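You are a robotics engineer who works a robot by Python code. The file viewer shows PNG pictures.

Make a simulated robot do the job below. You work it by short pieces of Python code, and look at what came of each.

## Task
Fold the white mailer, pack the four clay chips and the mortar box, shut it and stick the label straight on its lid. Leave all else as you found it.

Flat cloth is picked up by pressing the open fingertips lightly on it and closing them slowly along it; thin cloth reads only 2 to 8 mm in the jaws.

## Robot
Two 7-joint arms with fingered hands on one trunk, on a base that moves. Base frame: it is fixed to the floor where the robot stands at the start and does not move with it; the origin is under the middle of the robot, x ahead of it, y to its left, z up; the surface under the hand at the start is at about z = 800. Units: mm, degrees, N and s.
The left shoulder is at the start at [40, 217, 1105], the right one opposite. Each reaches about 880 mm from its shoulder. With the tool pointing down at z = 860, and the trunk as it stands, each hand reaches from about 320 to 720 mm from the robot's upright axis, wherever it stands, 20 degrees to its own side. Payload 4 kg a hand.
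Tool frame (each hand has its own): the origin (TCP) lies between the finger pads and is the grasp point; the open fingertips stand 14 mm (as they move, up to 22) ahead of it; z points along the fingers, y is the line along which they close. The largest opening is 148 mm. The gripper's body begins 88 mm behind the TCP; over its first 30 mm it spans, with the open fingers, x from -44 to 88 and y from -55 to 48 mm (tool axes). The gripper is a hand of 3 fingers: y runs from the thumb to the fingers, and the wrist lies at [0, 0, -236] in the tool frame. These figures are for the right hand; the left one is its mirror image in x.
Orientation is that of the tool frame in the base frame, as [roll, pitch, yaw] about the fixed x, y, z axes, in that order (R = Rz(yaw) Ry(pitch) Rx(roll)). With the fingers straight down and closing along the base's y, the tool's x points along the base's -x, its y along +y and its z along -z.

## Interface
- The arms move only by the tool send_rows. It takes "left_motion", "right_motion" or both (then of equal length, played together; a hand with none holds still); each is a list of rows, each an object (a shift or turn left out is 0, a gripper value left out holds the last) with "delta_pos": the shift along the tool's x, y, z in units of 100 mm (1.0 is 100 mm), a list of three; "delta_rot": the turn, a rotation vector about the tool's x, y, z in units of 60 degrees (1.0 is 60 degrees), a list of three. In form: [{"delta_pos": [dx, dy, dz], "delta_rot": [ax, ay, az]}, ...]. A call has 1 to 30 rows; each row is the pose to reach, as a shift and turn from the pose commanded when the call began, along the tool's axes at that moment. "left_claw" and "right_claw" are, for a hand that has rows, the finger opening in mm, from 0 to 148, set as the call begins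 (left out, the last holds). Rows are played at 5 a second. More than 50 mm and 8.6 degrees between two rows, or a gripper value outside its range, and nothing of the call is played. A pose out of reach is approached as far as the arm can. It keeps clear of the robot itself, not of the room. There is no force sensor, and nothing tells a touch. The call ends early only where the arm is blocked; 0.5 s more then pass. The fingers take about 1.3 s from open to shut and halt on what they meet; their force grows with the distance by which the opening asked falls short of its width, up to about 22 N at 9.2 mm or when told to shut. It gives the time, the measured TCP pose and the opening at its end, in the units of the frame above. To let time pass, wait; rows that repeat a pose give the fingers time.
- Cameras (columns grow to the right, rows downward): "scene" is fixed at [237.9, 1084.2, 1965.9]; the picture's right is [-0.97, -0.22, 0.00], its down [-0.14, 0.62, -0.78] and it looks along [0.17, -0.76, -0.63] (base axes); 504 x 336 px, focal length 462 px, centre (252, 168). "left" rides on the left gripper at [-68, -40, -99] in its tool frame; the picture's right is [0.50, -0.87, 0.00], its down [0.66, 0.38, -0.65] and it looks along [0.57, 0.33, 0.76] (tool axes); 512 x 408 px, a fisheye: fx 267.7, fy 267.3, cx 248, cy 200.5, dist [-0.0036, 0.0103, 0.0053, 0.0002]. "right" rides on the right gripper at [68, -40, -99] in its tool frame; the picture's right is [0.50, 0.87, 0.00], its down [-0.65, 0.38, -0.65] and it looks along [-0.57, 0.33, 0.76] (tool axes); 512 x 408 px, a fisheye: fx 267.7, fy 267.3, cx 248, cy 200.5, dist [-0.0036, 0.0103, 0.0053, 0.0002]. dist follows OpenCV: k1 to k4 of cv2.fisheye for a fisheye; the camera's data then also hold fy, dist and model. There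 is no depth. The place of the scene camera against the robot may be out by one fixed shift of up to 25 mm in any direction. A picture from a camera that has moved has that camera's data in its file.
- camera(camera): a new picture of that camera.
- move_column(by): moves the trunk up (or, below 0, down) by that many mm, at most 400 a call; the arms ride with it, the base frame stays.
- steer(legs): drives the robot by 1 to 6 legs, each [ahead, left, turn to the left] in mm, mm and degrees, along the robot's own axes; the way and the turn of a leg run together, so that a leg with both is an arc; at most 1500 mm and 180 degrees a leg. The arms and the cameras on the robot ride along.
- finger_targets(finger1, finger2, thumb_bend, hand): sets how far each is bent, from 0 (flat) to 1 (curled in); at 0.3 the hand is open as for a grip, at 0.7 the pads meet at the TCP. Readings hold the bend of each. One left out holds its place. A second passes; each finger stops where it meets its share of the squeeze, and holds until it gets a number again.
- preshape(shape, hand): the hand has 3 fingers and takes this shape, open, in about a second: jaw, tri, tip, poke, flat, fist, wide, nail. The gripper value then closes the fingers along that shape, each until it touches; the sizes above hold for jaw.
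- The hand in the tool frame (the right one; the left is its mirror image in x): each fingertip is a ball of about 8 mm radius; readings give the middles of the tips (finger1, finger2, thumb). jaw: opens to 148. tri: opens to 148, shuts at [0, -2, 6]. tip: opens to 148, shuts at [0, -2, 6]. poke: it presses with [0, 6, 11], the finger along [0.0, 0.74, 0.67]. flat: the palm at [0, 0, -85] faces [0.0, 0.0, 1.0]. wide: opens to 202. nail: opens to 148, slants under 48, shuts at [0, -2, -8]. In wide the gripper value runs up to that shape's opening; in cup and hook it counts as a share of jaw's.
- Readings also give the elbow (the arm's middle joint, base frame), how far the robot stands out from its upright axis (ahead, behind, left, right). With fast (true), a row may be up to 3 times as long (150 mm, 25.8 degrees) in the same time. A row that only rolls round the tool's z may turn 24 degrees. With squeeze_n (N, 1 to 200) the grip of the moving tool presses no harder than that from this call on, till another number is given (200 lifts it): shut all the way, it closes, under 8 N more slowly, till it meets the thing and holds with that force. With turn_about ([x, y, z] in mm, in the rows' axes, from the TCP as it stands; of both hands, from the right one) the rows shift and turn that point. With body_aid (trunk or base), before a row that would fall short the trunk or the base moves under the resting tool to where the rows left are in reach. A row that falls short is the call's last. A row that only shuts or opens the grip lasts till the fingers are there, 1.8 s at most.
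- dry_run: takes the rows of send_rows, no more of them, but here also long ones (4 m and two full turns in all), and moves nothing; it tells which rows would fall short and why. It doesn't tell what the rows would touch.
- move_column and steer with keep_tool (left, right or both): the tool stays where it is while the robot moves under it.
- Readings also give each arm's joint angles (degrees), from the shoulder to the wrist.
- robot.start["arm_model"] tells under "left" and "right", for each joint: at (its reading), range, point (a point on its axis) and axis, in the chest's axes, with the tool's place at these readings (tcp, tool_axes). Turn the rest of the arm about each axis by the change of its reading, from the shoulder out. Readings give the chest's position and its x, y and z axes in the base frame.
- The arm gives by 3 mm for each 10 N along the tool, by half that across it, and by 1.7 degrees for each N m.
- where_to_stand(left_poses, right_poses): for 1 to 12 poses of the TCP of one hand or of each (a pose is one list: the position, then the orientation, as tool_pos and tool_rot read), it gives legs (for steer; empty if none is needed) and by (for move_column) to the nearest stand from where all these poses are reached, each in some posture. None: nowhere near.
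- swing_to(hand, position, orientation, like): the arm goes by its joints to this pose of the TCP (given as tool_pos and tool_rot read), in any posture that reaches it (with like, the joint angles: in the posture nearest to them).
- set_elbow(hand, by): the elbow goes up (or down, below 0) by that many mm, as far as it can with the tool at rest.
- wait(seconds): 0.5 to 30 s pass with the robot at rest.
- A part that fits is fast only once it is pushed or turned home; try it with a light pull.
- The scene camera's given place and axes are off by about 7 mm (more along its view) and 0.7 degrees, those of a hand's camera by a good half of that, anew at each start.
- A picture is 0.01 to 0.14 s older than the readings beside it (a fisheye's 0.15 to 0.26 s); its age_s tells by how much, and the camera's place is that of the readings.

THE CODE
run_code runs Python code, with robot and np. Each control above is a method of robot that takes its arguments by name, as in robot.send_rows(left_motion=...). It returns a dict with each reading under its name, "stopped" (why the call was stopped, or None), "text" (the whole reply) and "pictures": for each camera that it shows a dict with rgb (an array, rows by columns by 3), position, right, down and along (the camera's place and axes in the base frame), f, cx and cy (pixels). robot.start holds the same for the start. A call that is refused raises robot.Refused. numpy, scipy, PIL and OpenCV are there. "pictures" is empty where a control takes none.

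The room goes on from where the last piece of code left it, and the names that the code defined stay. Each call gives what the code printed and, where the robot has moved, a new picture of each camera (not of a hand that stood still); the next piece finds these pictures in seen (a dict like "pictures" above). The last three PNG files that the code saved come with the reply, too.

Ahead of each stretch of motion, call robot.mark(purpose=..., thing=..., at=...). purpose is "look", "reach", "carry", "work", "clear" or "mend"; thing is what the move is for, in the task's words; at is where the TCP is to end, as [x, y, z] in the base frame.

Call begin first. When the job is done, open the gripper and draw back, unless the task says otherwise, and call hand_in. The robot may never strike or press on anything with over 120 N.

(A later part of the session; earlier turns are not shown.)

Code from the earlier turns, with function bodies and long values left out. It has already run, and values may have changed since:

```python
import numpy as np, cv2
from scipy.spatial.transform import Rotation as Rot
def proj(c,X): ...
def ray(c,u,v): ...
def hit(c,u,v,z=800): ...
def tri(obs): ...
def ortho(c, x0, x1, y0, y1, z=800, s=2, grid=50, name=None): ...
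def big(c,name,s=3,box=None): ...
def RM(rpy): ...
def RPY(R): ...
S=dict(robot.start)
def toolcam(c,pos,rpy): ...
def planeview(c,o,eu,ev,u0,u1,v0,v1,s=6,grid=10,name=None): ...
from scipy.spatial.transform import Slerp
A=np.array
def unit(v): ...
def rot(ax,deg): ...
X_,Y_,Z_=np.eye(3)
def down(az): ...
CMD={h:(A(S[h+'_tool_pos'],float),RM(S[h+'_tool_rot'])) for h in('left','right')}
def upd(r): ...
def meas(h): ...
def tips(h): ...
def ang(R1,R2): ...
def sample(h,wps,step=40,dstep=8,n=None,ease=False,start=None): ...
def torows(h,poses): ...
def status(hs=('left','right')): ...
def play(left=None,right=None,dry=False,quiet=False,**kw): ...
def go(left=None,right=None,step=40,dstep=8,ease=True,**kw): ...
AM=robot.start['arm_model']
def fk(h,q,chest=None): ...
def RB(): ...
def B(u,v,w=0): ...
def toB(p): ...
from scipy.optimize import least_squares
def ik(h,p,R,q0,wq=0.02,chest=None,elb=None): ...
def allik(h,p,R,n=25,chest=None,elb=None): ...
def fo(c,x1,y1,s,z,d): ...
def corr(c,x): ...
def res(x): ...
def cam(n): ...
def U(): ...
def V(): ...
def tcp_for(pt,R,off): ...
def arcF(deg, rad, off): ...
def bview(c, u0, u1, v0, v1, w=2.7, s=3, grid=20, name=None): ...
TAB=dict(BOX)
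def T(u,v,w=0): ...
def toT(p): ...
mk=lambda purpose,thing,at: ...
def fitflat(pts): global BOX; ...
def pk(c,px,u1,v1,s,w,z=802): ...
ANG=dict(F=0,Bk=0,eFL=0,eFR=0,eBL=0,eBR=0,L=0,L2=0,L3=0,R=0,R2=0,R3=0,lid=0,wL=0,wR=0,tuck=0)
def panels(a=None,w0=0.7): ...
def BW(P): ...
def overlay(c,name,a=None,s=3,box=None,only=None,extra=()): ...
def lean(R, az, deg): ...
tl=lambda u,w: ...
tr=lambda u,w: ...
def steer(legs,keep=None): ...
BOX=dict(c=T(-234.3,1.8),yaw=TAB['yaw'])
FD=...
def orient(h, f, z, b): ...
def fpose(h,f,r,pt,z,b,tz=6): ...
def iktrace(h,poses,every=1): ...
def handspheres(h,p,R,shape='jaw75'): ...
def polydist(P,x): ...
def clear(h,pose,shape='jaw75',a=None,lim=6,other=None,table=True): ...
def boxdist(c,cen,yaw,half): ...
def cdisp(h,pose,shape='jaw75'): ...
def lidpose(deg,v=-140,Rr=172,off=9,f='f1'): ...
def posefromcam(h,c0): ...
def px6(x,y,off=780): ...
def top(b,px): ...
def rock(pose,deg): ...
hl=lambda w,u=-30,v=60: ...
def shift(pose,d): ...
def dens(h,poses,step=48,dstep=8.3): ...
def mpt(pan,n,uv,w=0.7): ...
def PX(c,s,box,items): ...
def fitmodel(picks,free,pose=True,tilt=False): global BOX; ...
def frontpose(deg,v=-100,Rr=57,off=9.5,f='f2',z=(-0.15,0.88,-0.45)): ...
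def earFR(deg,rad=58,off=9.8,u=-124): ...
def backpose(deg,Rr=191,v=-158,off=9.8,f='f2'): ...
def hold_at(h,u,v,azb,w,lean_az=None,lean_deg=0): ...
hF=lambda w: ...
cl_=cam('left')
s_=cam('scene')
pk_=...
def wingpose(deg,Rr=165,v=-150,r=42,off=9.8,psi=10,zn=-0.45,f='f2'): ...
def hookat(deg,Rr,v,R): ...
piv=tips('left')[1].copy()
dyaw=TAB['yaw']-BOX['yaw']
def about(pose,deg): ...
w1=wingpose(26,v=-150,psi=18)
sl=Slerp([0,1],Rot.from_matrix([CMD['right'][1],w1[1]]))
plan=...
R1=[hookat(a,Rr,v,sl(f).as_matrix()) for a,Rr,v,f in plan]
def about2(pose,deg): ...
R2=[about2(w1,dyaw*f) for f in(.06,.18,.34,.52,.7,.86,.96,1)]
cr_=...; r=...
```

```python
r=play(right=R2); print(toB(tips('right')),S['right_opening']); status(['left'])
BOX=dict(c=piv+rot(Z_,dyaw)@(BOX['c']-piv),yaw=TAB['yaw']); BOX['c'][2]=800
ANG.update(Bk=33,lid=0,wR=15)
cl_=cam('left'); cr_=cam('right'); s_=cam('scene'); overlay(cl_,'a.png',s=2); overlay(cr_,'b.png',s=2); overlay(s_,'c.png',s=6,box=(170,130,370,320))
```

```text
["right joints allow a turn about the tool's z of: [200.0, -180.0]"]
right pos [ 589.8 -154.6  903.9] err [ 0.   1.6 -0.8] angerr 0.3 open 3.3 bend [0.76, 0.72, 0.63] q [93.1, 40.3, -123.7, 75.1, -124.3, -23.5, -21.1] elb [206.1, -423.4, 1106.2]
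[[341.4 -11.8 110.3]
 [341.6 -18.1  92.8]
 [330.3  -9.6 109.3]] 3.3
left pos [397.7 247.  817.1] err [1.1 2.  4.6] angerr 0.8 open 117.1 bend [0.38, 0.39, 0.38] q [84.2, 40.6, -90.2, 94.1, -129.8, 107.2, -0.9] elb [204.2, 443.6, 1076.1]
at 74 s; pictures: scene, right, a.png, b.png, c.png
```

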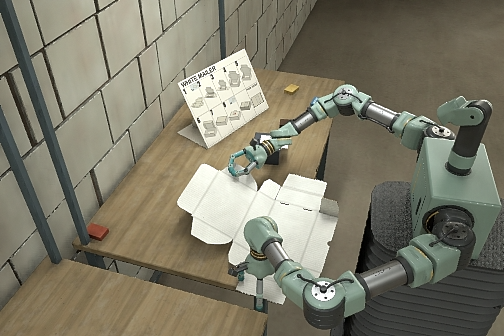

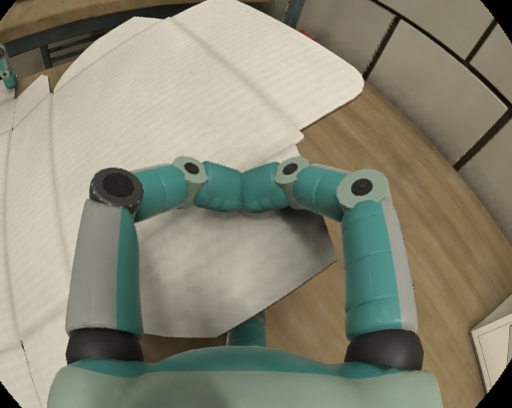

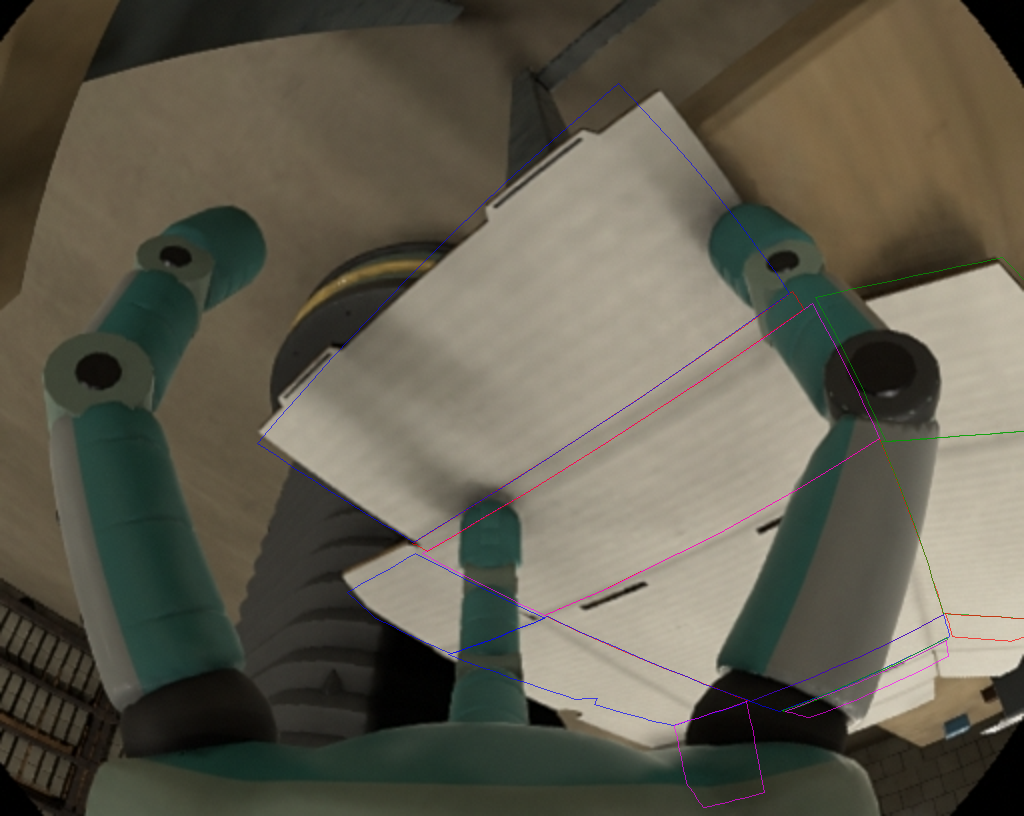

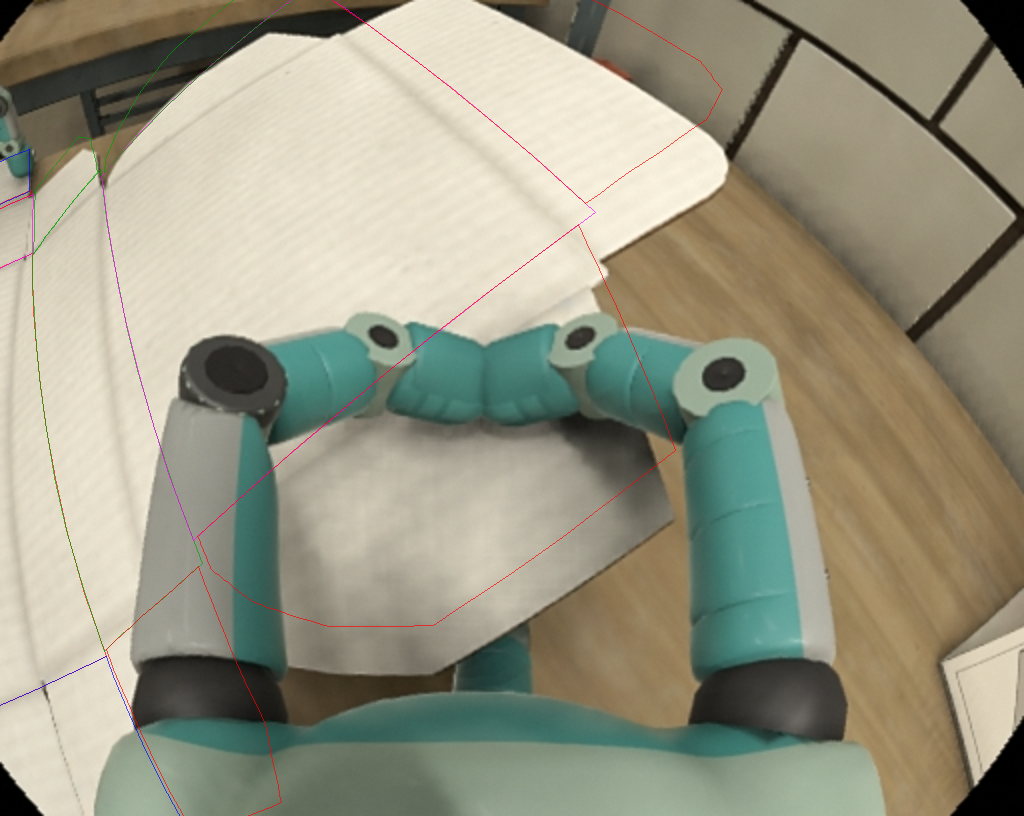

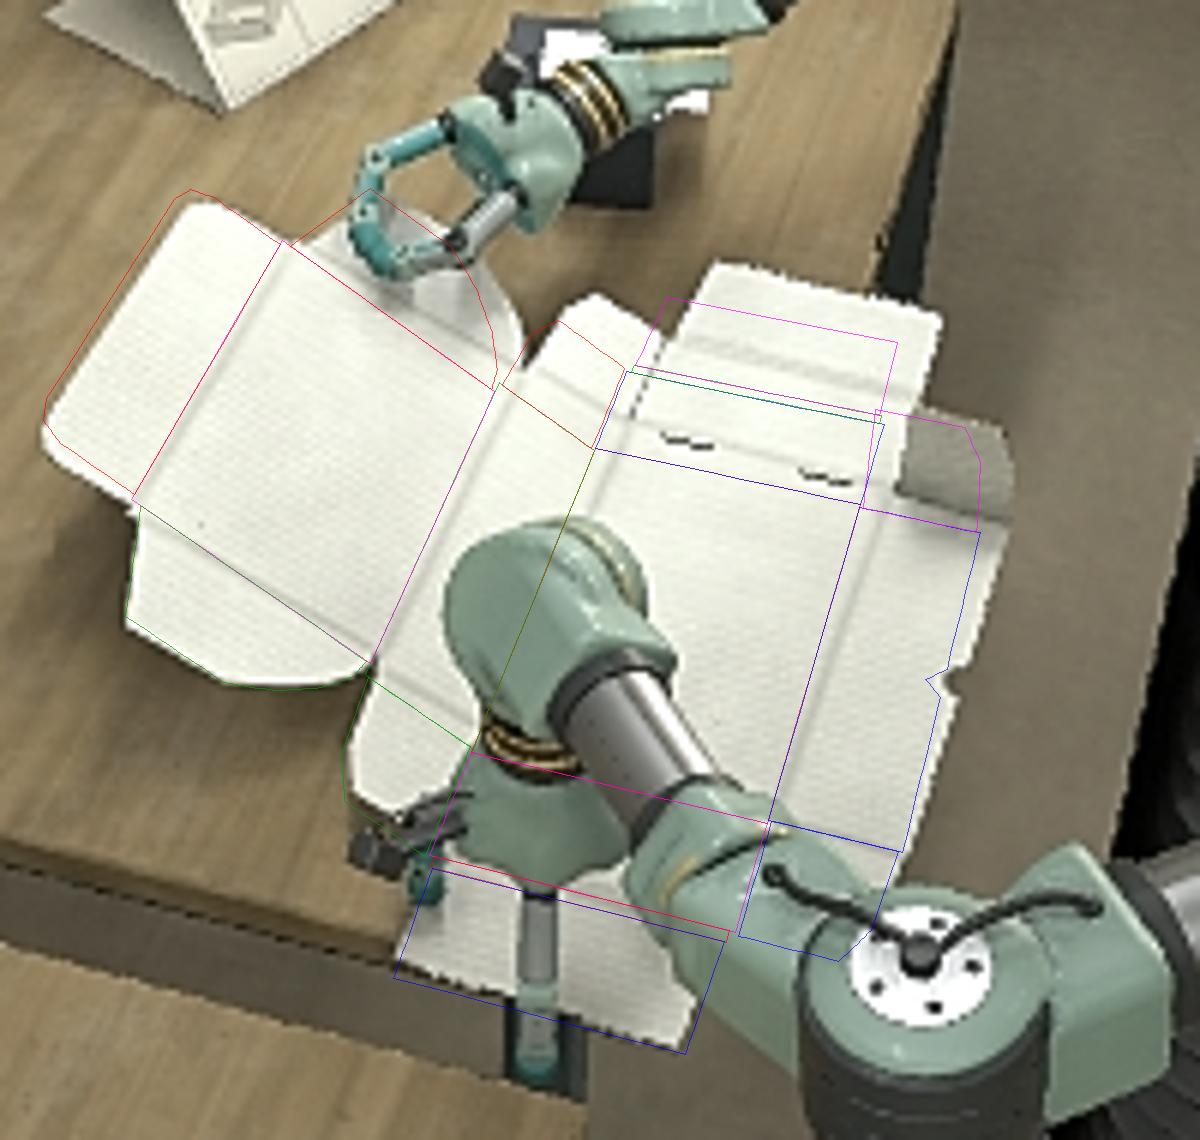

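```python
BOX['yaw']=-7.5; BOX['c']=BOX['c']+A([-12,-3,0])
pk_=PX(s_,6,(170,130),[('L3',(75.3,275.5),(396,958)),('L3',(-75.3,275.5),(682,1047)),('wL',(284,180),(125,622)),('lid',(155,116),(372,660))])
pk_+=PX(cl_,2,(0,0),[('L3',(75.3,275.5),(661,90)),('L3',(-75.3,275.5),(258,433)),('base',(-26.3,119.5),(646,584)),('base',(-59.4,119.5),(582,607)),('base',(26.4,119.5),(759,529)),('eFL',(-136,199.5),(342,577))])
ANG.update(Bk=28,lid=0)
fitmodel(pk_,['Bk']); print(toB(tips('left')),toB(tips('right')))
CMD['right']=meas('right')
def backpose(deg,Rr=186,v=-156,off=9.8,f='f2'):
    a=np.radians(deg); e=A([np.cos(a),0,np.sin(a)]); n=A([-np.sin(a),0,np.cos(a)])
    zu=np.interp(deg,[20,50,90,130,170],[.55,.38,.05,-.1,-.1]); zz=np.interp(deg,[20,90,150],[-.42,-.5,-.6])
    z=(zu,np.sqrt(1-zu**2-zz**2),zz)
    return fpose('right',f,42,A([82,v,0.7])+Rr*e-off*n,z,(0,0,-1),tz=4)
print(np.round(backpose(28)[0]-CMD['right'][0],1),ang(backpose(28)[1],CMD['right'][1]))
pth=[backpose(a) for a in(28,40,60,80,100,120,140)]+[backpose(150,120,-120),backpose(168,60,-100)]
iktrace('right',pth); r=play(right=pth,dry=True)
```

```text
c [361.1  -0.7] T [-233.4    5.4] yaw -8.0 tilt None {'Bk': 24.9}
res [1.7 2.  1.1 0.4 1.2 1.6 2.5 1.2 1.3 4.8]
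[[-18.9 313.7  14. ]
 [-42.9 202.4  10.1]
 [ 66.5 236.1   8.9]] [[ 247.1 -128.4  110.3]
 [ 245.1 -134.5   92.8]
 [ 237.4 -122.6  109.3]]
[  7.7 -24.6  15.1] 14.97842116358356
0 e0.1 [ 104.7   33.5 -143.2   69.  -126.7  -30.7   10.5] elb [ 222.3 -391.8 1164.6] wr [ 139.8 -320.5  220.1]
1 e0.0 [ 109.8   35.1 -144.    72.  -135.7  -34.4   19.7] elb [ 210.7 -401.1 1189.6] wr [ 135.2 -327.4  256.5]
2 e0.0 [ 117.1   38.6 -144.    78.  -147.2  -42.    30.8] elb [ 187.  -419.4 1221.3] wr [ 118.8 -337.3  305.6]
3 e0.0 [ 122.9   42.  -144.    84.8 -153.9  -50.2   36.3] elb [ 163.2 -436.6 1241.3] wr [  95.3 -342.3  335.9]
4 e0.6 [ 127.5   46.2 -144.    95.5 -161.   -51.2   38.6] elb [ 137.5 -456.9 1250.4] wr [  57.4 -339.7  344.8]
5 e18.1 [ 126.4   49.4 -144.   103.1 -161.   -52.7   33.9] elb [ 128.6 -471.5 1237.2] wr [  29.4 -337.7  317. ]
6 e35.7 [ 121.    52.3 -144.   110.6 -161.   -48.1   24. ] elb [ 128.2 -483.8 1209.2] wr [  -3.  -333.9  264.4]
7 e14.9 [ 114.7   43.8 -144.   107.6 -161.   -35.7   15.9] elb [ 173.  -445.4 1201. ] wr [   9.4 -291.3  229.4]
8 e0.0 [ 108.6   36.3 -143.3   97.1 -160.7  -36.7   16.5] elb [ 208.6 -407.2 1182.1] wr [  46.1 -265.2  200.2]
right hand would fall short: row 6, 7, 8 (row 6: joint 3, 5 at its end (1 is at the shoulder); short by 29.0 mm and 2.0 degrees; another posture of the arm reaches the last pose; with body_aid the robot looks for a place from which the rows are in reach)
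right fingertips at the last pose, as now bent (base frame): [[375.0, -86.0, 866.0], [372.0, -97.0, 852.0], [364.0, -86.0, 867.0]]
at 74 s; pictures: scene
```

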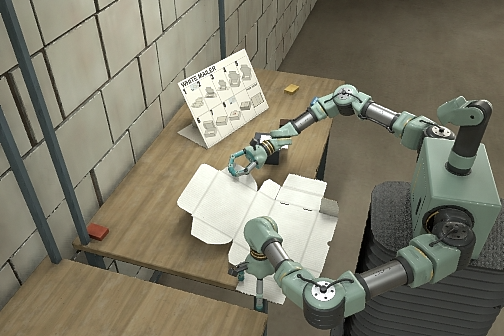

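```python
def swivel(h,pose,q0,dz,n=8):
    q,e,pts=ik(h,*pose,q0,0.05); z0=pts[3][2]
    lo=A(AM[h]['range'])[:,0]+2; hi=A(AM[h]['range'])[:,1]-2
    for k in range(1,n*3+1):
        zt=z0+dz*k/(n*3); qq=q.copy()
        def f(x):
            pp,RR,pt=fk(h,x); return np.r_[pp-pose[0],3*np.degrees(Rot.from_matrix(pose[1].T@RR).as_rotvec()),0.5*(pt[3][2]-zt),0.01*(x-qq)]
        s=least_squares(f,np.clip(q,lo+.1,hi-.1),bounds=(lo,hi)); q=s.x
        if k%3==0: print('%.0f e%.1f'%(fk(h,q)[2][3][2],np.linalg.norm(s.fun[:6])),q)
    return q
print('here'); swivel('right',CMD['right'],S['right_joint angles'],-120,6)
print('start'); swivel('right',backpose(26),S['right_joint angles'],-130,6)
```

```text
here
1085 e0.0 [  88.    41.1 -114.6   72.6 -142.8  -21.    -8.1]
1066 e0.5 [  83.3   42.3 -105.4   72.6 -162.   -19.     5.3]
1055 e5.5 [  80.7   42.6 -102.1   72.6 -162.   -18.9    3.3]
1044 e10.5 [  78.1   42.9  -98.6   72.7 -162.   -18.6    1.2]
1033 e15.5 [  75.4   43.1  -95.1   73.  -162.   -17.9   -1.2]
1022 e20.6 [  72.6   43.2  -91.4   73.5 -162.   -16.9   -3.9]
start
1137 e0.0 [  99.2   37.3 -130.4   68.5 -148.4  -25.1   21.9]
1120 e2.2 [  95.4   39.2 -122.4   68.2 -162.   -24.1   30.4]
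1109 e7.7 [  93.1   39.9 -119.3   67.6 -162.   -24.7   28.8]
1098 e13.1 [  90.6   40.5 -116.    67.1 -162.   -25.1   27.1]
1087 e18.5 [  88.2   41.  -112.6   66.8 -162.   -25.3   25.1]
1076 e24.0 [  85.6   41.6 -109.1   66.8 -162.   -24.9   22.9]
at 74 s; pictures: none, as the robot has not moved
```

```python
q0=A(S['right_joint angles']); tgt=backpose(24,v=-160)
for like in([75,45,-83,75,-75,30,-100],[85,42,-100,75,-60,25,-90],[93,40,-120,75,-30,20,-110]):
    q1,e,_=ik('right',*tgt,like,0.05); print(q1,e)
    for t in np.linspace(0,1,6):
        p,R,_=fk('right',q0+(q1-q0)*t); p=p+(meas('right')[0]-fk('right',q0)[0])
        print('  ',toB(p),'%.0f'%ang(R,tgt[1]),clear('right',(p,R),a=dict(Bk=26,lid=0,wR=5),lim=3),cdisp('right',(p,R)))
```

```text
[  72.7   42.2  -76.4   68.1  -70.3   35.  -115.5] 0.07612566771691852
   [ 247.9 -120.7  103.9] 16 f20/wR:-2 (52, 'wrist')
   [ 285.3 -135.5  113.4] 17  (61, 'wrist')
   [ 304.8 -152.1  109. ] 17  (70, 'wrist')
   [ 306.4 -161.    98.4] 15 thtip/lid:1 (72, 'palm')
   [ 293.3 -158.6   92.6] 9 thtip/wR:1 thtip/lid:3 (71, 'palm')
   [ 270.4 -147.9  102.6] 0  (74, 'wrist')
[  77.7   42.7  -86.4   68.1  -58.2   30.4 -119.8] 0.12505830916231192
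   [ 247.9 -120.7  103.9] 16 f20/wR:-2 (52, 'wrist')
   [ 285.7 -141.   112.4] 17  (60, 'wrist')
   [ 304.8 -160.3  106.6] 17  (66, 'wrist')
   [ 305.8 -169.1   95.2] 15 th2/wR:3 thtip/wR:3 (64, 'palm')
   [ 292.4 -163.7   90.2] 9 thtip/wR:-2 th2/wR:3 (66, 'palm')
   [ 270.4 -147.9  102.6] 0  (74, 'wrist')
[  86.    42.2 -103.    68.1  -32.8   24.6 -133.8] 0.09401413750848742
   [ 247.9 -120.7  103.9] 16 f20/wR:-2 (52, 'wrist')
   [ 287.2 -148.8  110.5] 17  (59, 'wrist')
   [ 305.6 -172.6  101.4] 18  (61, 'palm')
   [ 304.4 -181.1   88. ] 16 th2/wR:-2 thtip/wR:3 (53, 'palm')
   [ 289.9 -170.9   84.3] 10 thtip/wR:-7 th2/wR:-2 (59, 'palm')
   [ 270.4 -147.9  102.6] 0  (74, 'wrist')
at 74 s; pictures: none, as the robot has not moved
```

```python
def swing(h,pose,like):
    q,e,_=ik(h,*pose,like,0.05)
    r=upd(robot.swing_to(hand=h,position=[float(x) for x in pose[0]],orientation=[float(x) for x in RPY(pose[1])],like=[float(x) for x in q]))
    CMD[h]=pose; print(r['stopped']); status([h]); return r
pl,Rl=CMD['left']
pre=backpose(21,v=-208)
mk('mend','white mailer (lid wing)',pre[0])
o=shift(CMD['right'],-8*V()+A([0,0,-3]))
r=play(right=[o,o,o],left=[(pl+A([0,0,-d]),Rl) for d in(3,6,8)],right_claw=68,squeeze_n=200)
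try: swing('right',pre,[73,45,-78,70,-70,35,-115])
except robot.Refused as ex: print('refused',ex)
print(toB(tips('left')),toB(tips('right')))
cl_=cam('left'); cr_=cam('right'); s_=cam('scene'); ANG.update(wR=0); overlay(cl_,'a.png',s=2); overlay(cr_,'b.png',s=2); overlay(s_,'c.png',s=6,box=(170,130,370,320))
```

```text
["left joints allow a turn about the tool's z of: [180.0, -190.0]", "right joints allow a turn about the tool's z of: [200.0, -180.0]"]
left pos [397.  245.1 818.5] err [ 0.4  0.1 14. ] angerr 1.5 open 116.5 bend [0.38, 0.39, 0.38] q [83.6, 40.9, -89.6, 93.9, -129.4, 106.4, -1.0] elb [206.3, 445.2, 1074.4]
right pos [ 586.9 -163.5  902.3] err [-1.8 -1.   1.4] angerr 0.0 open 68.4 bend [0.52, 0.52, 0.49] q [93.0, 41.0, -124.3, 75.0, -124.5, -24.3, -20.6] elb [204.4, -427.7, 1106.6]
None
right pos [ 601.7 -238.2  898.6] err [ 2.9 -5.6  0.6] angerr 1.5 open 68.4 bend [0.52, 0.52, 0.49] q [94.1, 44.2, -121.1, 67.6, -165.3, -25.3, 31.9] elb [196.3, -440.4, 1107.6]
[[-18.6 311.4  14.6]
 [-45.1 199.1  12.7]
 [ 68.  233.4  11.6]] [[ 308.2 -214.1  115.4]
 [ 262.4 -213.4   57.9]
 [ 251.3 -170.4  115.3]]
at 79 s; pictures: scene, right, a.png, b.png, c.png
```

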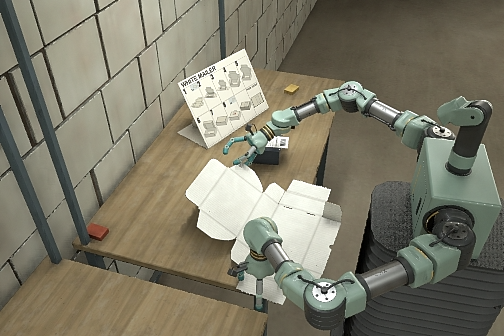

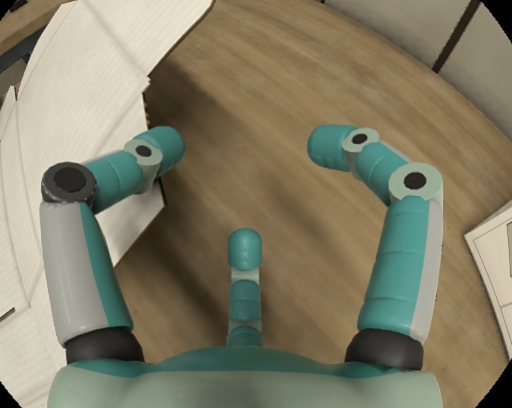

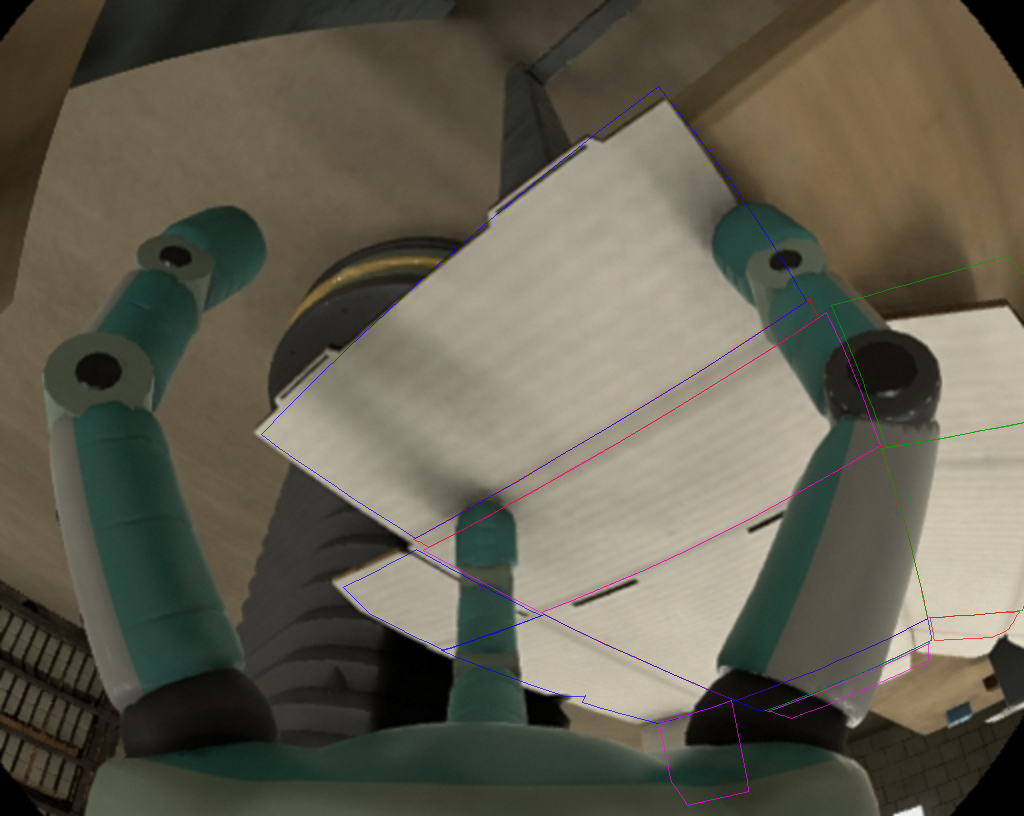

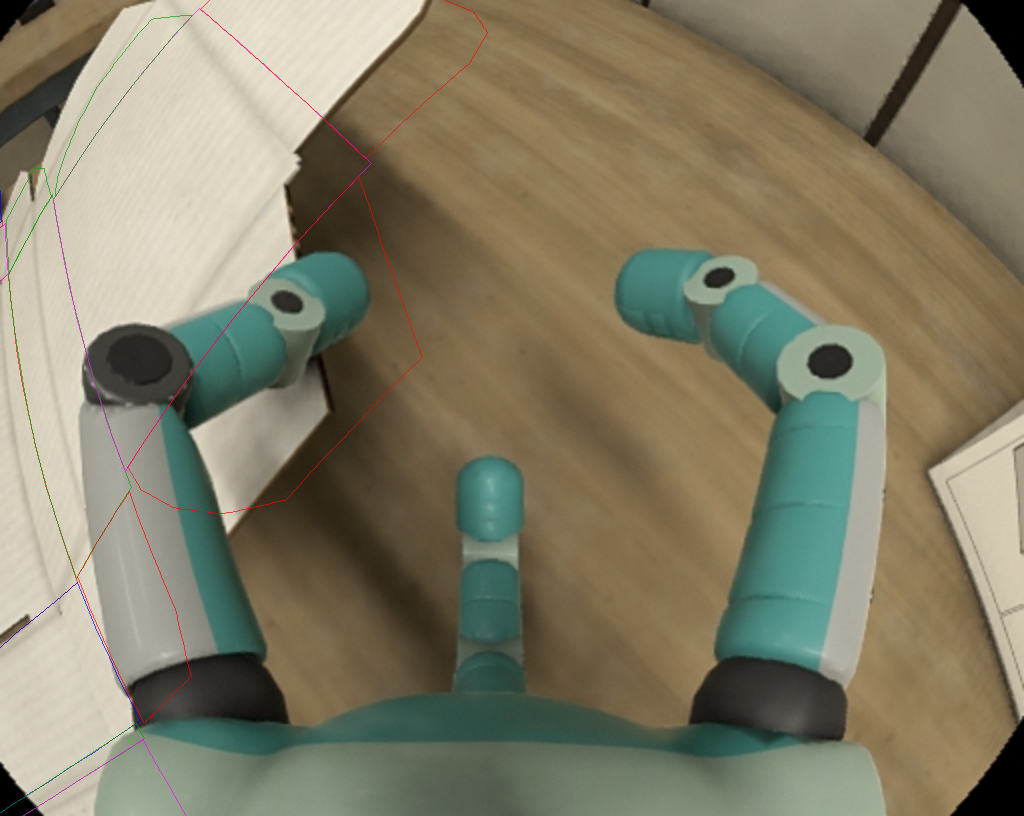

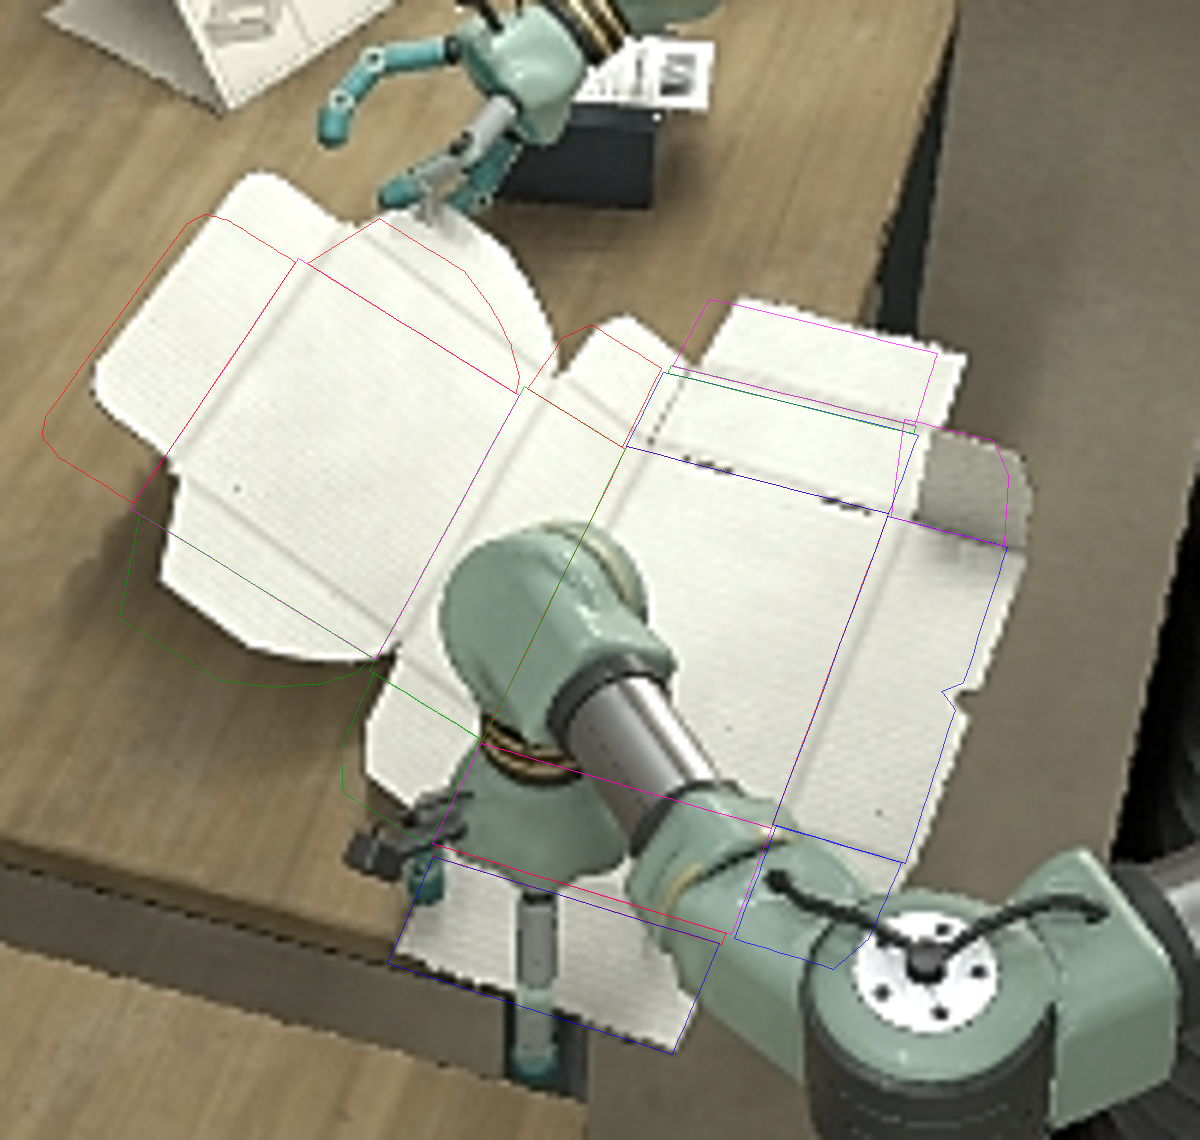

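```python
print(r['text'])
ANG.update(Bk=34)
pk_=PX(s_,6,(170,130),[('L3',(75.3,275.5),(392,960)),('L3',(-75.3,275.5),(676,1050)),('wL',(284,180),(161,579)),('lid',(155,116),(398,644)),('lid',(155,-116),(556,376)),('lid',(310,114),(168,465)),
 ('R3',(75.3,-275.5),(740,297)),('R3',(-75.3,-275.5),(966,354)),('F',(-154,-123),(1027,556)),('base',(-59.4,-119.5),(871,511)),('base',(-26.3,-119.5),(823,499)),('base',(26.4,-119.5),(733,471)),('base',(60,-119.5),(684,459))])
pk_+=PX(cl_,2,(0,0),[('L3',(75.3,275.5),(667,99)),('L3',(-75.3,275.5),(254,433)),('base',(-26.3,119.5),(637,581)),('base',(-59.4,119.5),(574,604)),('base',(26.4,119.5),(749,529)),('eFL',(-136,199.5),(332,582))])
pk_+=PX(cr_,2,(0,0),[('wR',(284,-180),(328,410)),('lid',(311,-116),(297,165))])
fitmodel(pk_,['Bk','lid','wR']); print(toB(tips('left')),toB(tips('right')))
print(ik('right',*pre,[73,45,-78,70,-70,35,-115],0.05)[:2])
```

```text
t: 75.4
left_tool_pos: [397.0, 245.1, 818.5]
left_tool_rot: [179.1, 1.2, -110.3]
left_opening: 116.5
left_shape: jaw
left_bend: [0.38, 0.39, 0.38]
left_fingertips: [[-57.3, 33.8, 5.7], [57.7, 34.0, 5.6], [0.4, -66.3, 6.6]]
left_joint angles: [83.6, 40.9, -89.6, 93.9, -129.4, 106.4, -1.0]
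left_elbow: [206.3, 445.2, 1074.4]
right_tool_pos: [586.9, -163.5, 902.3]
right_tool_rot: [-134.0, -65.9, -0.9]
right_opening: 68.4
right_shape: nail
right_bend: [0.52, 0.52, 0.49]
right_fingertips: [[36.2, 21.5, 5.0], [-37.3, 21.5, 4.2], [-0.4, -41.8, 4.2]]
right_joint angles: [93.0, 41.0, -124.3, 75.0, -124.5, -24.3, -20.6]
right_elbow: [204.4, -427.7, 1106.6]
left joints allow a turn about the tool's z of: [180.0, -190.0]
right joints allow a turn about the tool's z of: [200.0, -180.0]
trunk travel left (down, up): [-277.0, 229.0]
robot x, y, heading: [-126.9, 10.1, 0.4]
stands out: [758.0, 276.0, 500.0, 516.0]
chest position: [-123.7, 7.9, 1107.2]
chest axes: [[1.0, 0.0032, -0.0031], [-0.0032, 1.0, 0.0005], [0.0031, -0.0005, 1.0]]
c [351.2   0.2] T [-243.3    5.5] yaw -10.0 tilt None {'Bk': 35.6, 'lid': -5.9, 'wR': 1.3}
res [0.3 1.5 2.1 0.4 0.9 1.8 1.  1.5 0.6 1.2 1.  1.4 1.  0.4 1.2 1.  0.7 0.4 1.7 0.8 2.3]
[[-19.6 311.4  14.6]
 [-42.2 198.3  12.7]
 [ 69.7 236.5  11.6]] [[ 325.4 -202.4  115.4]
 [ 279.6 -203.2   57.9]
 [ 267.  -160.6  115.3]]
(array([  70.4,   45.3,  -73.4,   65.5,  -66.1,   38.5, -123.9]), np.float64(0.04406639708344389))
at 79 s; pictures: none, as the robot has not moved
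```

```python
CMD['right']=meas('right'); q0=A(S['right_joint angles'])
def backpose(deg,Rr=186,v=-156,off=9.8,f='f2',zzs=(-.42,-.5,-.6),zus=(.55,.38,.05,-.1,-.1)):
    a=np.radians(deg); e=A([np.cos(a),0,np.sin(a)]); n=A([-np.sin(a),0,np.cos(a)])
    zu=np.interp(deg,[20,50,90,130,170],zus); zz=np.interp(deg,[20,90,150],zzs)
    z=(zu,np.sqrt(1-zu**2-zz**2),zz)
    return fpose('right',f,42,A([82,v,0.7])+Rr*e-off*n,z,(0,0,-1),tz=4)
def fold(**k): return [backpose(26,v=-195,**k)]+[backpose(a,**k) for a in(30,60,90,120,140)]+[backpose(150,120,-120,**k),backpose(168,60,-100,**k)]
for zzs,zus in(((-.3,-.3,-.35),(.55,.45,.2,0,0)),((-.3,-.3,-.4),(.6,.55,.35,.2,.2))):
    print(zzs,zus); pth=fold(zzs=zzs,zus=zus); iktrace('right',pth,2); play(right=pth,dry=True)
# crossing: joint line through j6=0
off_=meas('right')[0]-fk('right',q0)[0]
for j5e in(-165,-140,-115):
    qe=q0.copy(); qe[4]=j5e; qe[5]=32; qe[6]=q0[6]-(j5e-q0[4])-(32-q0[5])*1.0
    cross=[]
    for t in np.linspace(0,1,8)[1:]:
        p,R,pts=fk('right',q0+(qe-q0)*t); cross.append((p+off_+A([-40,0,130])*t,R))
    print(j5e,'end z',cross[-1][1][:,2]*100,toB(cross[-1][0]),ang(cross[-1][1],backpose(26)[1]))
    play(right=cross+fold(),dry=True)
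```

```text
(-0.3, -0.3, -0.35) (0.55, 0.45, 0.2, 0, 0)
0 e0.0 [  88.1   49.9 -111.2   74.  -160.5  -25.3   20.9] elb [ 168.7 -467.5 1086.7] wr [ 133.5 -374.6  185.5]
2 e0.0 [ 106.4   53.  -123.3   90.4 -161.   -25.5   26.7] elb [ 147.4 -482.8 1157.7] wr [  95.8 -353.4  268.8]
4 e0.0 [ 126.3   62.6 -142.7  117.1 -161.   -34.    22.7] elb [  75.2 -522.5 1195.5] wr [ -13.7 -368.7  284.3]
6 e0.0 [ 104.9   57.5 -134.   115.8 -157.1  -26.9    3.9] elb [ 125.  -503.  1140.6] wr [ -17.  -329.7  192.5]
7 e0.0 [  94.4   50.6 -128.4  103.  -153.5  -31.7    1.4] elb [ 163.2 -473.5 1106.3] wr [  25.4 -309.7  146. ]
every row is in reach
right fingertips at the last pose, as now bent (base frame): [[392.0, -87.0, 882.0], [352.0, -103.0, 823.0], [321.0, -76.0, 882.0]]
(-0.3, -0.3, -0.4) (0.6, 0.55, 0.35, 0.2, 0.2)
0 e0.1 [  87.2   51.3 -109.    78.9 -161.   -16.1   16.8] elb [ 162.2 -473.6 1084. ] wr [ 120.  -364.8  185.5]
2 e0.1 [ 106.4   54.9 -121.8   97.8 -161.   -10.3   20.5] elb [ 138.4 -490.5 1155.9] wr [  70.3 -339.9  268.8]
4 e2.8 [ 129.2   65.6 -144.   126.8 -161.   -13.1   15.6] elb [  57.2 -531.9 1192.4] wr [ -56.  -358.7  286.2]
6 e0.1 [ 101.1   61.9 -126.8  126.2 -161.    -2.4   -0.9] elb [ 105.5 -517.4 1125.4] wr [ -61.2 -317.9  203.7]
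7 e0.0 [  89.3   55.6 -119.2  114.1 -160.    -6.7   -2.5] elb [ 140.5 -492.7 1088.3] wr [ -18.9 -297.9  157.2]
right hand would fall short: row 6 (row 6: joint 3, 5 at its end (1 is at the shoulder); short by 32.0 mm and 2.0 degrees; another posture of the arm reaches the last pose; with body_aid the robot looks for a place from which the rows are in reach)
right fingertips at the last pose, as now bent (base frame): [[395.0, -93.0, 881.0], [352.0, -103.0, 823.0], [329.0, -67.0, 881.0]]
-165 end z [ 88.5 -17.1 -43.2] [ 334.5 -374.   226.4] 56.382472931804465
every row is in reach
right fingertips at the last pose, as now bent (base frame): [[390.0, -66.0, 874.0], [352.0, -103.0, 823.0], [318.0, -65.0, 874.0]]
-140 end z [ 78.8 -12.9 -60.2] [ 310.1 -368.1  186.3] 52.887707858082344
every row is in reach
right fingertips at the last pose, as now bent (base frame): [[390.0, -66.0, 874.0], [352.0, -103.0, 823.0], [318.0, -65.0, 874.0]]
-115 end z [ 68.5  -1.2 -72.9] [ 281.5 -345.2  156.5] 47.71175163945204
every row is in reach
right fingertips at the last pose, as now bent (base frame): [[390.0, -66.0, 874.0], [352.0, -103.0, 823.0], [318.0, -65.0, 874.0]]
at 79 s; pictures: scene
```

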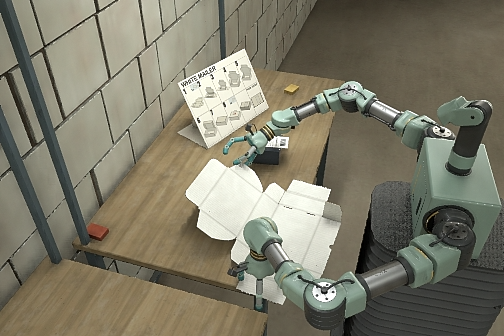

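```python
K=dict(zzs=(-.3,-.3,-.35),zus=(.55,.42,.15,-.05,-.05))
bp=lambda *a,**k: backpose(*a,**k,**K)
sl=Slerp([0,1],Rot.from_matrix([CMD['right'][1],bp(28)[1]]))
R0=[(CMD['right'][0]+A([0,-2,16]),sl(0.35).as_matrix()),(bp(28,v=-200)[0],sl(0.8).as_matrix()),bp(29,v=-176),bp(32,v=-159)]
print([clear('right',q) for q in R0],[cdisp('right',q) for q in R0])
angs=(39,48,58,68,78,88,97,105,111)
R1=[bp(a,v=-158) for a in angs]
for a,q in zip(angs,R1): print(a,clear('right',q,a=dict(Bk=a-4,lid=7,wR=8),lim=6))
r=play(right=R0+R1+[bp(125),bp(140),bp(150,120,-120),bp(168,60,-100)],dry=True)
if 'every row' in r['text']:
    mk('work','white mailer (break the back wall crease)',bp(168,60,-100)[0])
    r=play(right=dens('right',R0+R1)); print(toB(tips('right'))); status(['left'])
    ANG.update(Bk=105,lid=9,wR=8)
    cl_=cam('left'); cr_=cam('right'); s_=cam('scene'); overlay(cl_,'a.png',s=2); overlay(cr_,'b.png',s=2); overlay(s_,'c.png',s=6,box=(200,110,370,320))
```

```text
['', '', '', 'f21/wR:-0 f22/wR:2 f2tip/wR:5'] [(40, 'palm'), (45, 'palm'), (61, 'palm'), (72, 'wrist')]
39 f21/wR:6
48 f21/wR:4
58 f21/wR:4
68 f21/wR:4
78 f21/wR:5
88 f21/wR:6
97 
105 
111 f2tip/wR:6
every row is in reach
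right fingertips at the last pose, as now bent (base frame): [[391.0, -85.0, 882.0], [352.0, -103.0, 823.0], [319.0, -78.0, 882.0]]
["right joints allow a turn about the tool's z of: [150.0, -200.0]"]
right pos [ 344.1 -154.3 1018. ] err [-6.  -3.9 -1. ] angerr 1.8 open 68.6 bend [0.52, 0.52, 0.49] q [124.9, 61.5, -140.6, 111.1, -159.5, -41.7, 26.2] elb [82.4, -521.7, 1196.3]
[[  56.7 -142.9  235.9]
 [  19.4 -162.6  175.7]
 [ -17.  -142.4  237.4]]
left pos [397.1 244.  818.3] err [ 0.5 -1.  13.8] angerr 1.7 open 117.8 bend [0.4, 0.36, 0.38] q [82.9, 41.0, -88.7, 94.4, -130.4, 106.6, -0.9] elb [204.2, 439.5, 1070.9]
at 83 s; pictures: scene, right, a.png, b.png, c.png
```

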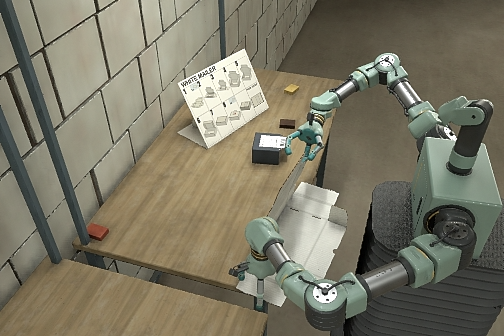

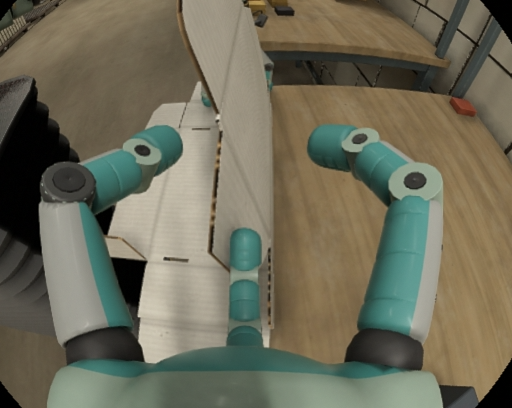

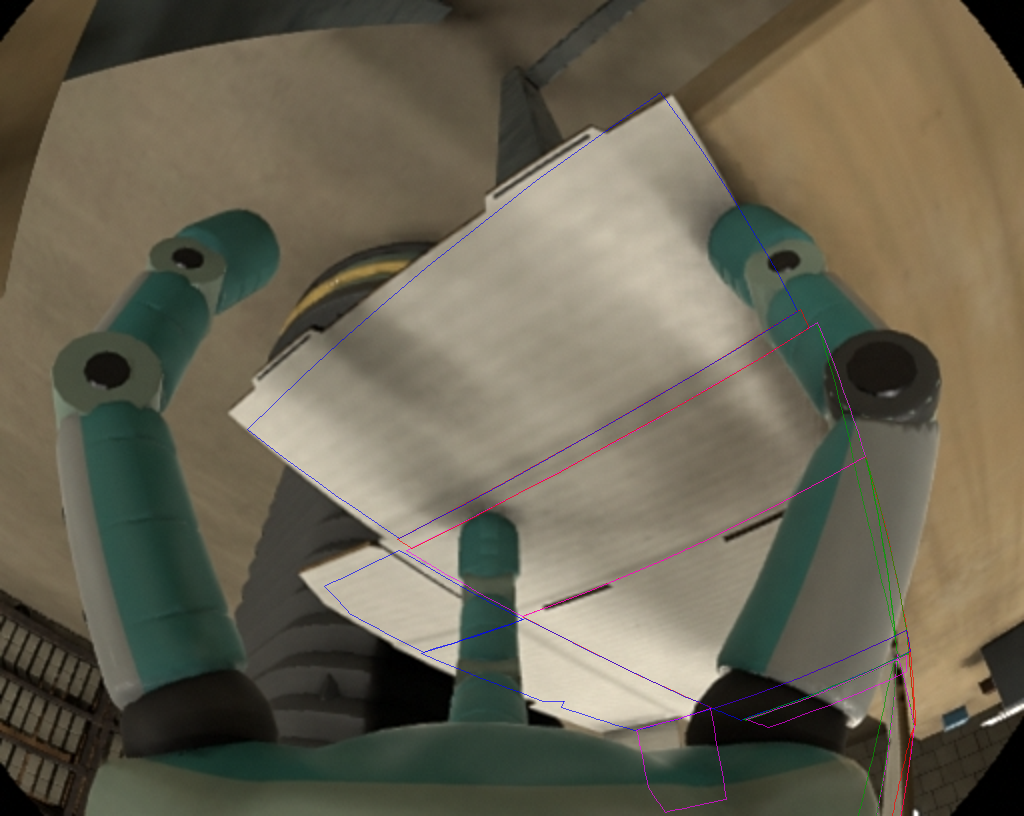

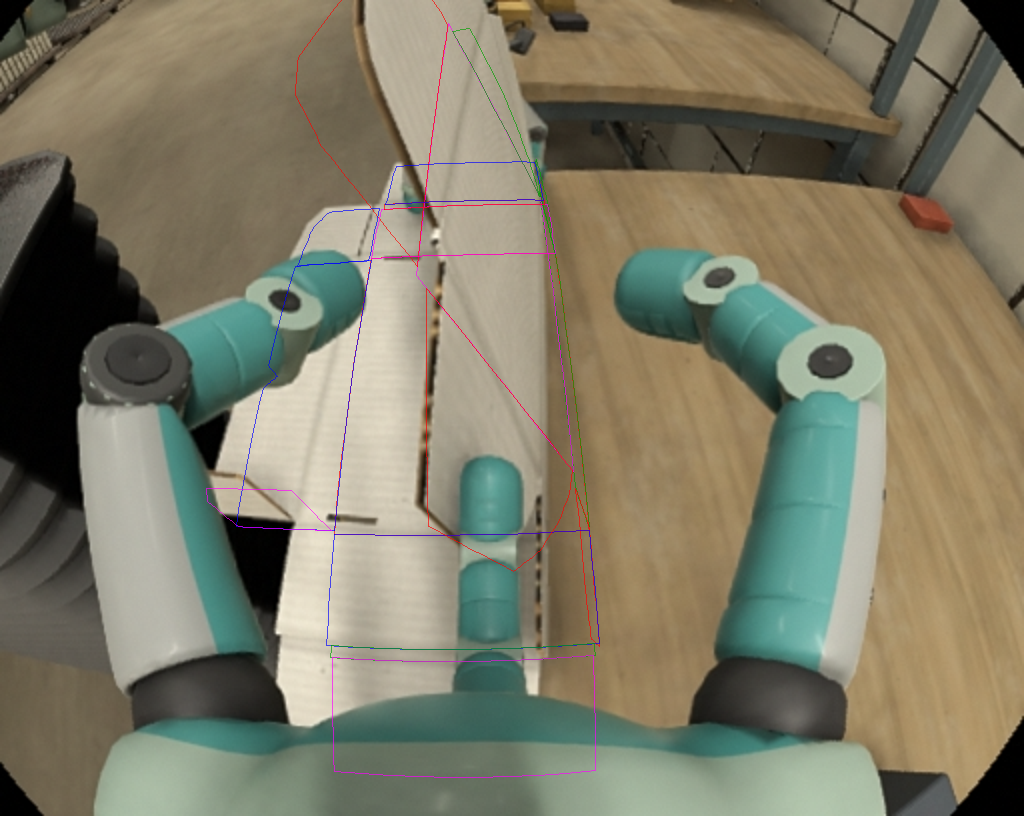

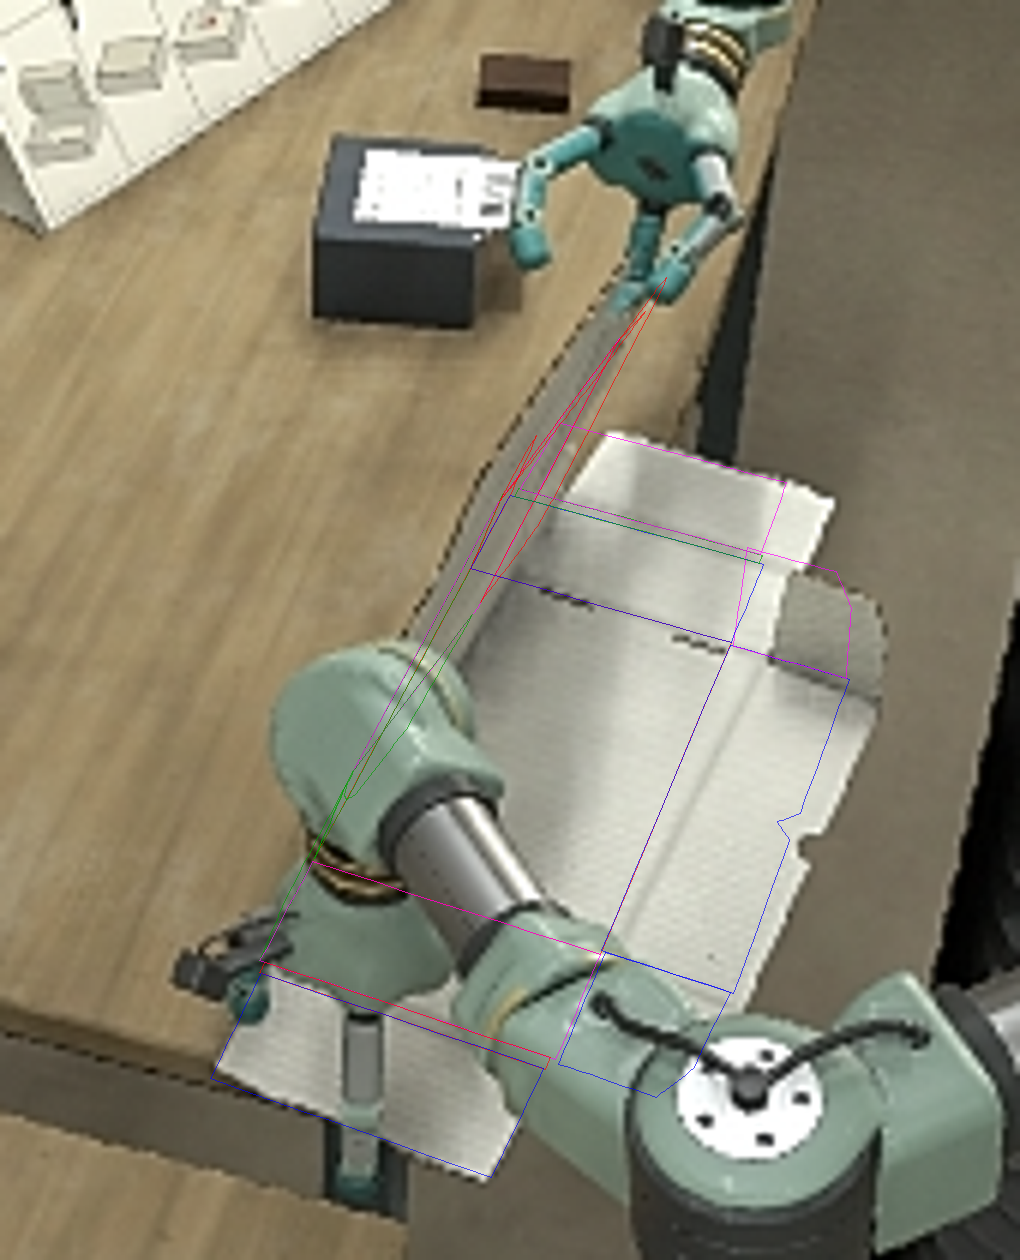

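```python
BOX['yaw']=-13; BOX['c']=BOX['c']+A([-12,0,0]); ANG.update(Bk=97)
pk_=PX(s_,6,(200,110),[('L3',(75.3,275.5),(213,1070)),('L3',(-75.3,275.5),(487,1181)),('R3',(75.3,-275.5),(608,431)),('R3',(-75.3,-275.5),(835,499)),('F',(-154,-123),(882,704)),('base',(-59.4,-119.5),(727,651)),('base',(-26.3,-119.5),(673,637)),('base',(26.4,-119.5),(593,607)),('base',(60,-119.5),(540,592)),('F',(-154,10.7),(810,864))])
pk_+=PX(cl_,2,(0,0),[('L3',(75.3,275.5),(672,96)),('L3',(-75.3,275.5),(229,413)),('base',(-26.3,119.5),(610,587)),('base',(-59.4,119.5),(545,608)),('base',(26.4,119.5),(725,539)),('eFL',(-136,199.5),(299,576))])
pk_+=PX(cr_,2,(0,0),[('wR',(284,-180),(421,505)),('lid',(311,-116),(436,236)),('base',(-59.4,-119.5),(328,517)),('base',(-26.3,-119.5),(377,521)),('base',(-83,-123.4),(293,521)),('eBR',(136,-199.5),(539,648)),('eBR',(152,-122.5),(539,495))])
fitmodel(pk_,['Bk','lid','wR']); print(toB(tips('left')),toB(tips('right')))
CMD['right']=meas('right')
R1=[bp(a,v=-152) for a in(112,121,130,139)]+[bp(146,165,-138),bp(151,130,-118),bp(156,95,-104),bp(161,70,-100),bp(166,62,-100),bp(169,61,-100)]
for a,l,q in zip((106,115,124,133,143,150,156,161,166,169),(9,9,9,9,6,3,-3,-10,-17,-20),R1): print(a,clear('right',q,a=dict(Bk=a,lid=l,wR=5),lim=4),toT(q[0]))
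r=play(right=R1,dry=True)
```

```text
c [334.6   6.4] T [-260.3   10.3] yaw -13.9 tilt None {'Bk': 99.8, 'lid': 4.4, 'wR': 6.1}
res [0.8 1.5 1.4 1.4 1.  1.3 0.9 0.9 0.6 0.8 1.6 0.9 1.5 0.7 0.8 0.2 1.8 8.5 2.1 1.9 3.  1.7 2. ]
[[-22.3 304.8  14.2]
 [-38.4 187.6  11.8]
 [ 70.4 238.4  12.4]] [[  84.  -140.8  235.9]
 [  48.1 -162.9  175.7]
 [  10.4 -145.3  237.4]]
106 f21/wR:-0 f22/wR:1 f2tip/wR:1 [-261.8 -133.7  217.9]
115 f2tip/wR:0 f22/wR:0 f21/wR:0 [-288.7 -129.   206.2]
124 f2tip/wR:-0 f22/wR:-0 f21/wR:1 [-313.4 -124.6  190.4]
133 f2tip/wR:-1 f22/wR:-1 f21/wR:0 [-335.  -120.8  171. ]
143 f2tip/wR:0 f22/wR:1 f21/wR:1 [-330.1 -107.1  141.9]
150 f2tip/wR:-2 f22/wR:-2 f2tip/lid:-1 f21/wR:-1 f22/lid:2 [-304.8  -90.9  113. ]
156 f22/lid:-4 f22/wR:-4 f21/wR:-4 f2tip/lid:-4 f2tip/wR:3 [-276.7  -81.3   89. ]
161 f21/eBR:-5 f22/Bk:-4 f22/eBR:-4 f2tip/Bk:-3 f21/Bk:-3 f22/lid:-2 f2tip/lid:-2 f22/wR:-0 f21/wR:2 [-256.5  -80.5   73.5]
166 f21/eBR:-5 f22/Bk:-4 f22/eBR:-4 f2tip/Bk:-3 f21/Bk:-3 f2tip/lid:4 f22/lid:4 [-251.4  -81.4   66. ]
169 f21/eBR:-6 f22/Bk:-5 f22/eBR:-4 f2tip/Bk:-3 f21/Bk:-3 [-251.6  -81.3   62.7]
every row is in reach
right fingertips at the last pose, as now bent (base frame): [[375.0, -80.0, 882.0], [335.0, -95.0, 823.0], [304.0, -66.0, 882.0]]
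at 83 s; pictures: scene
```

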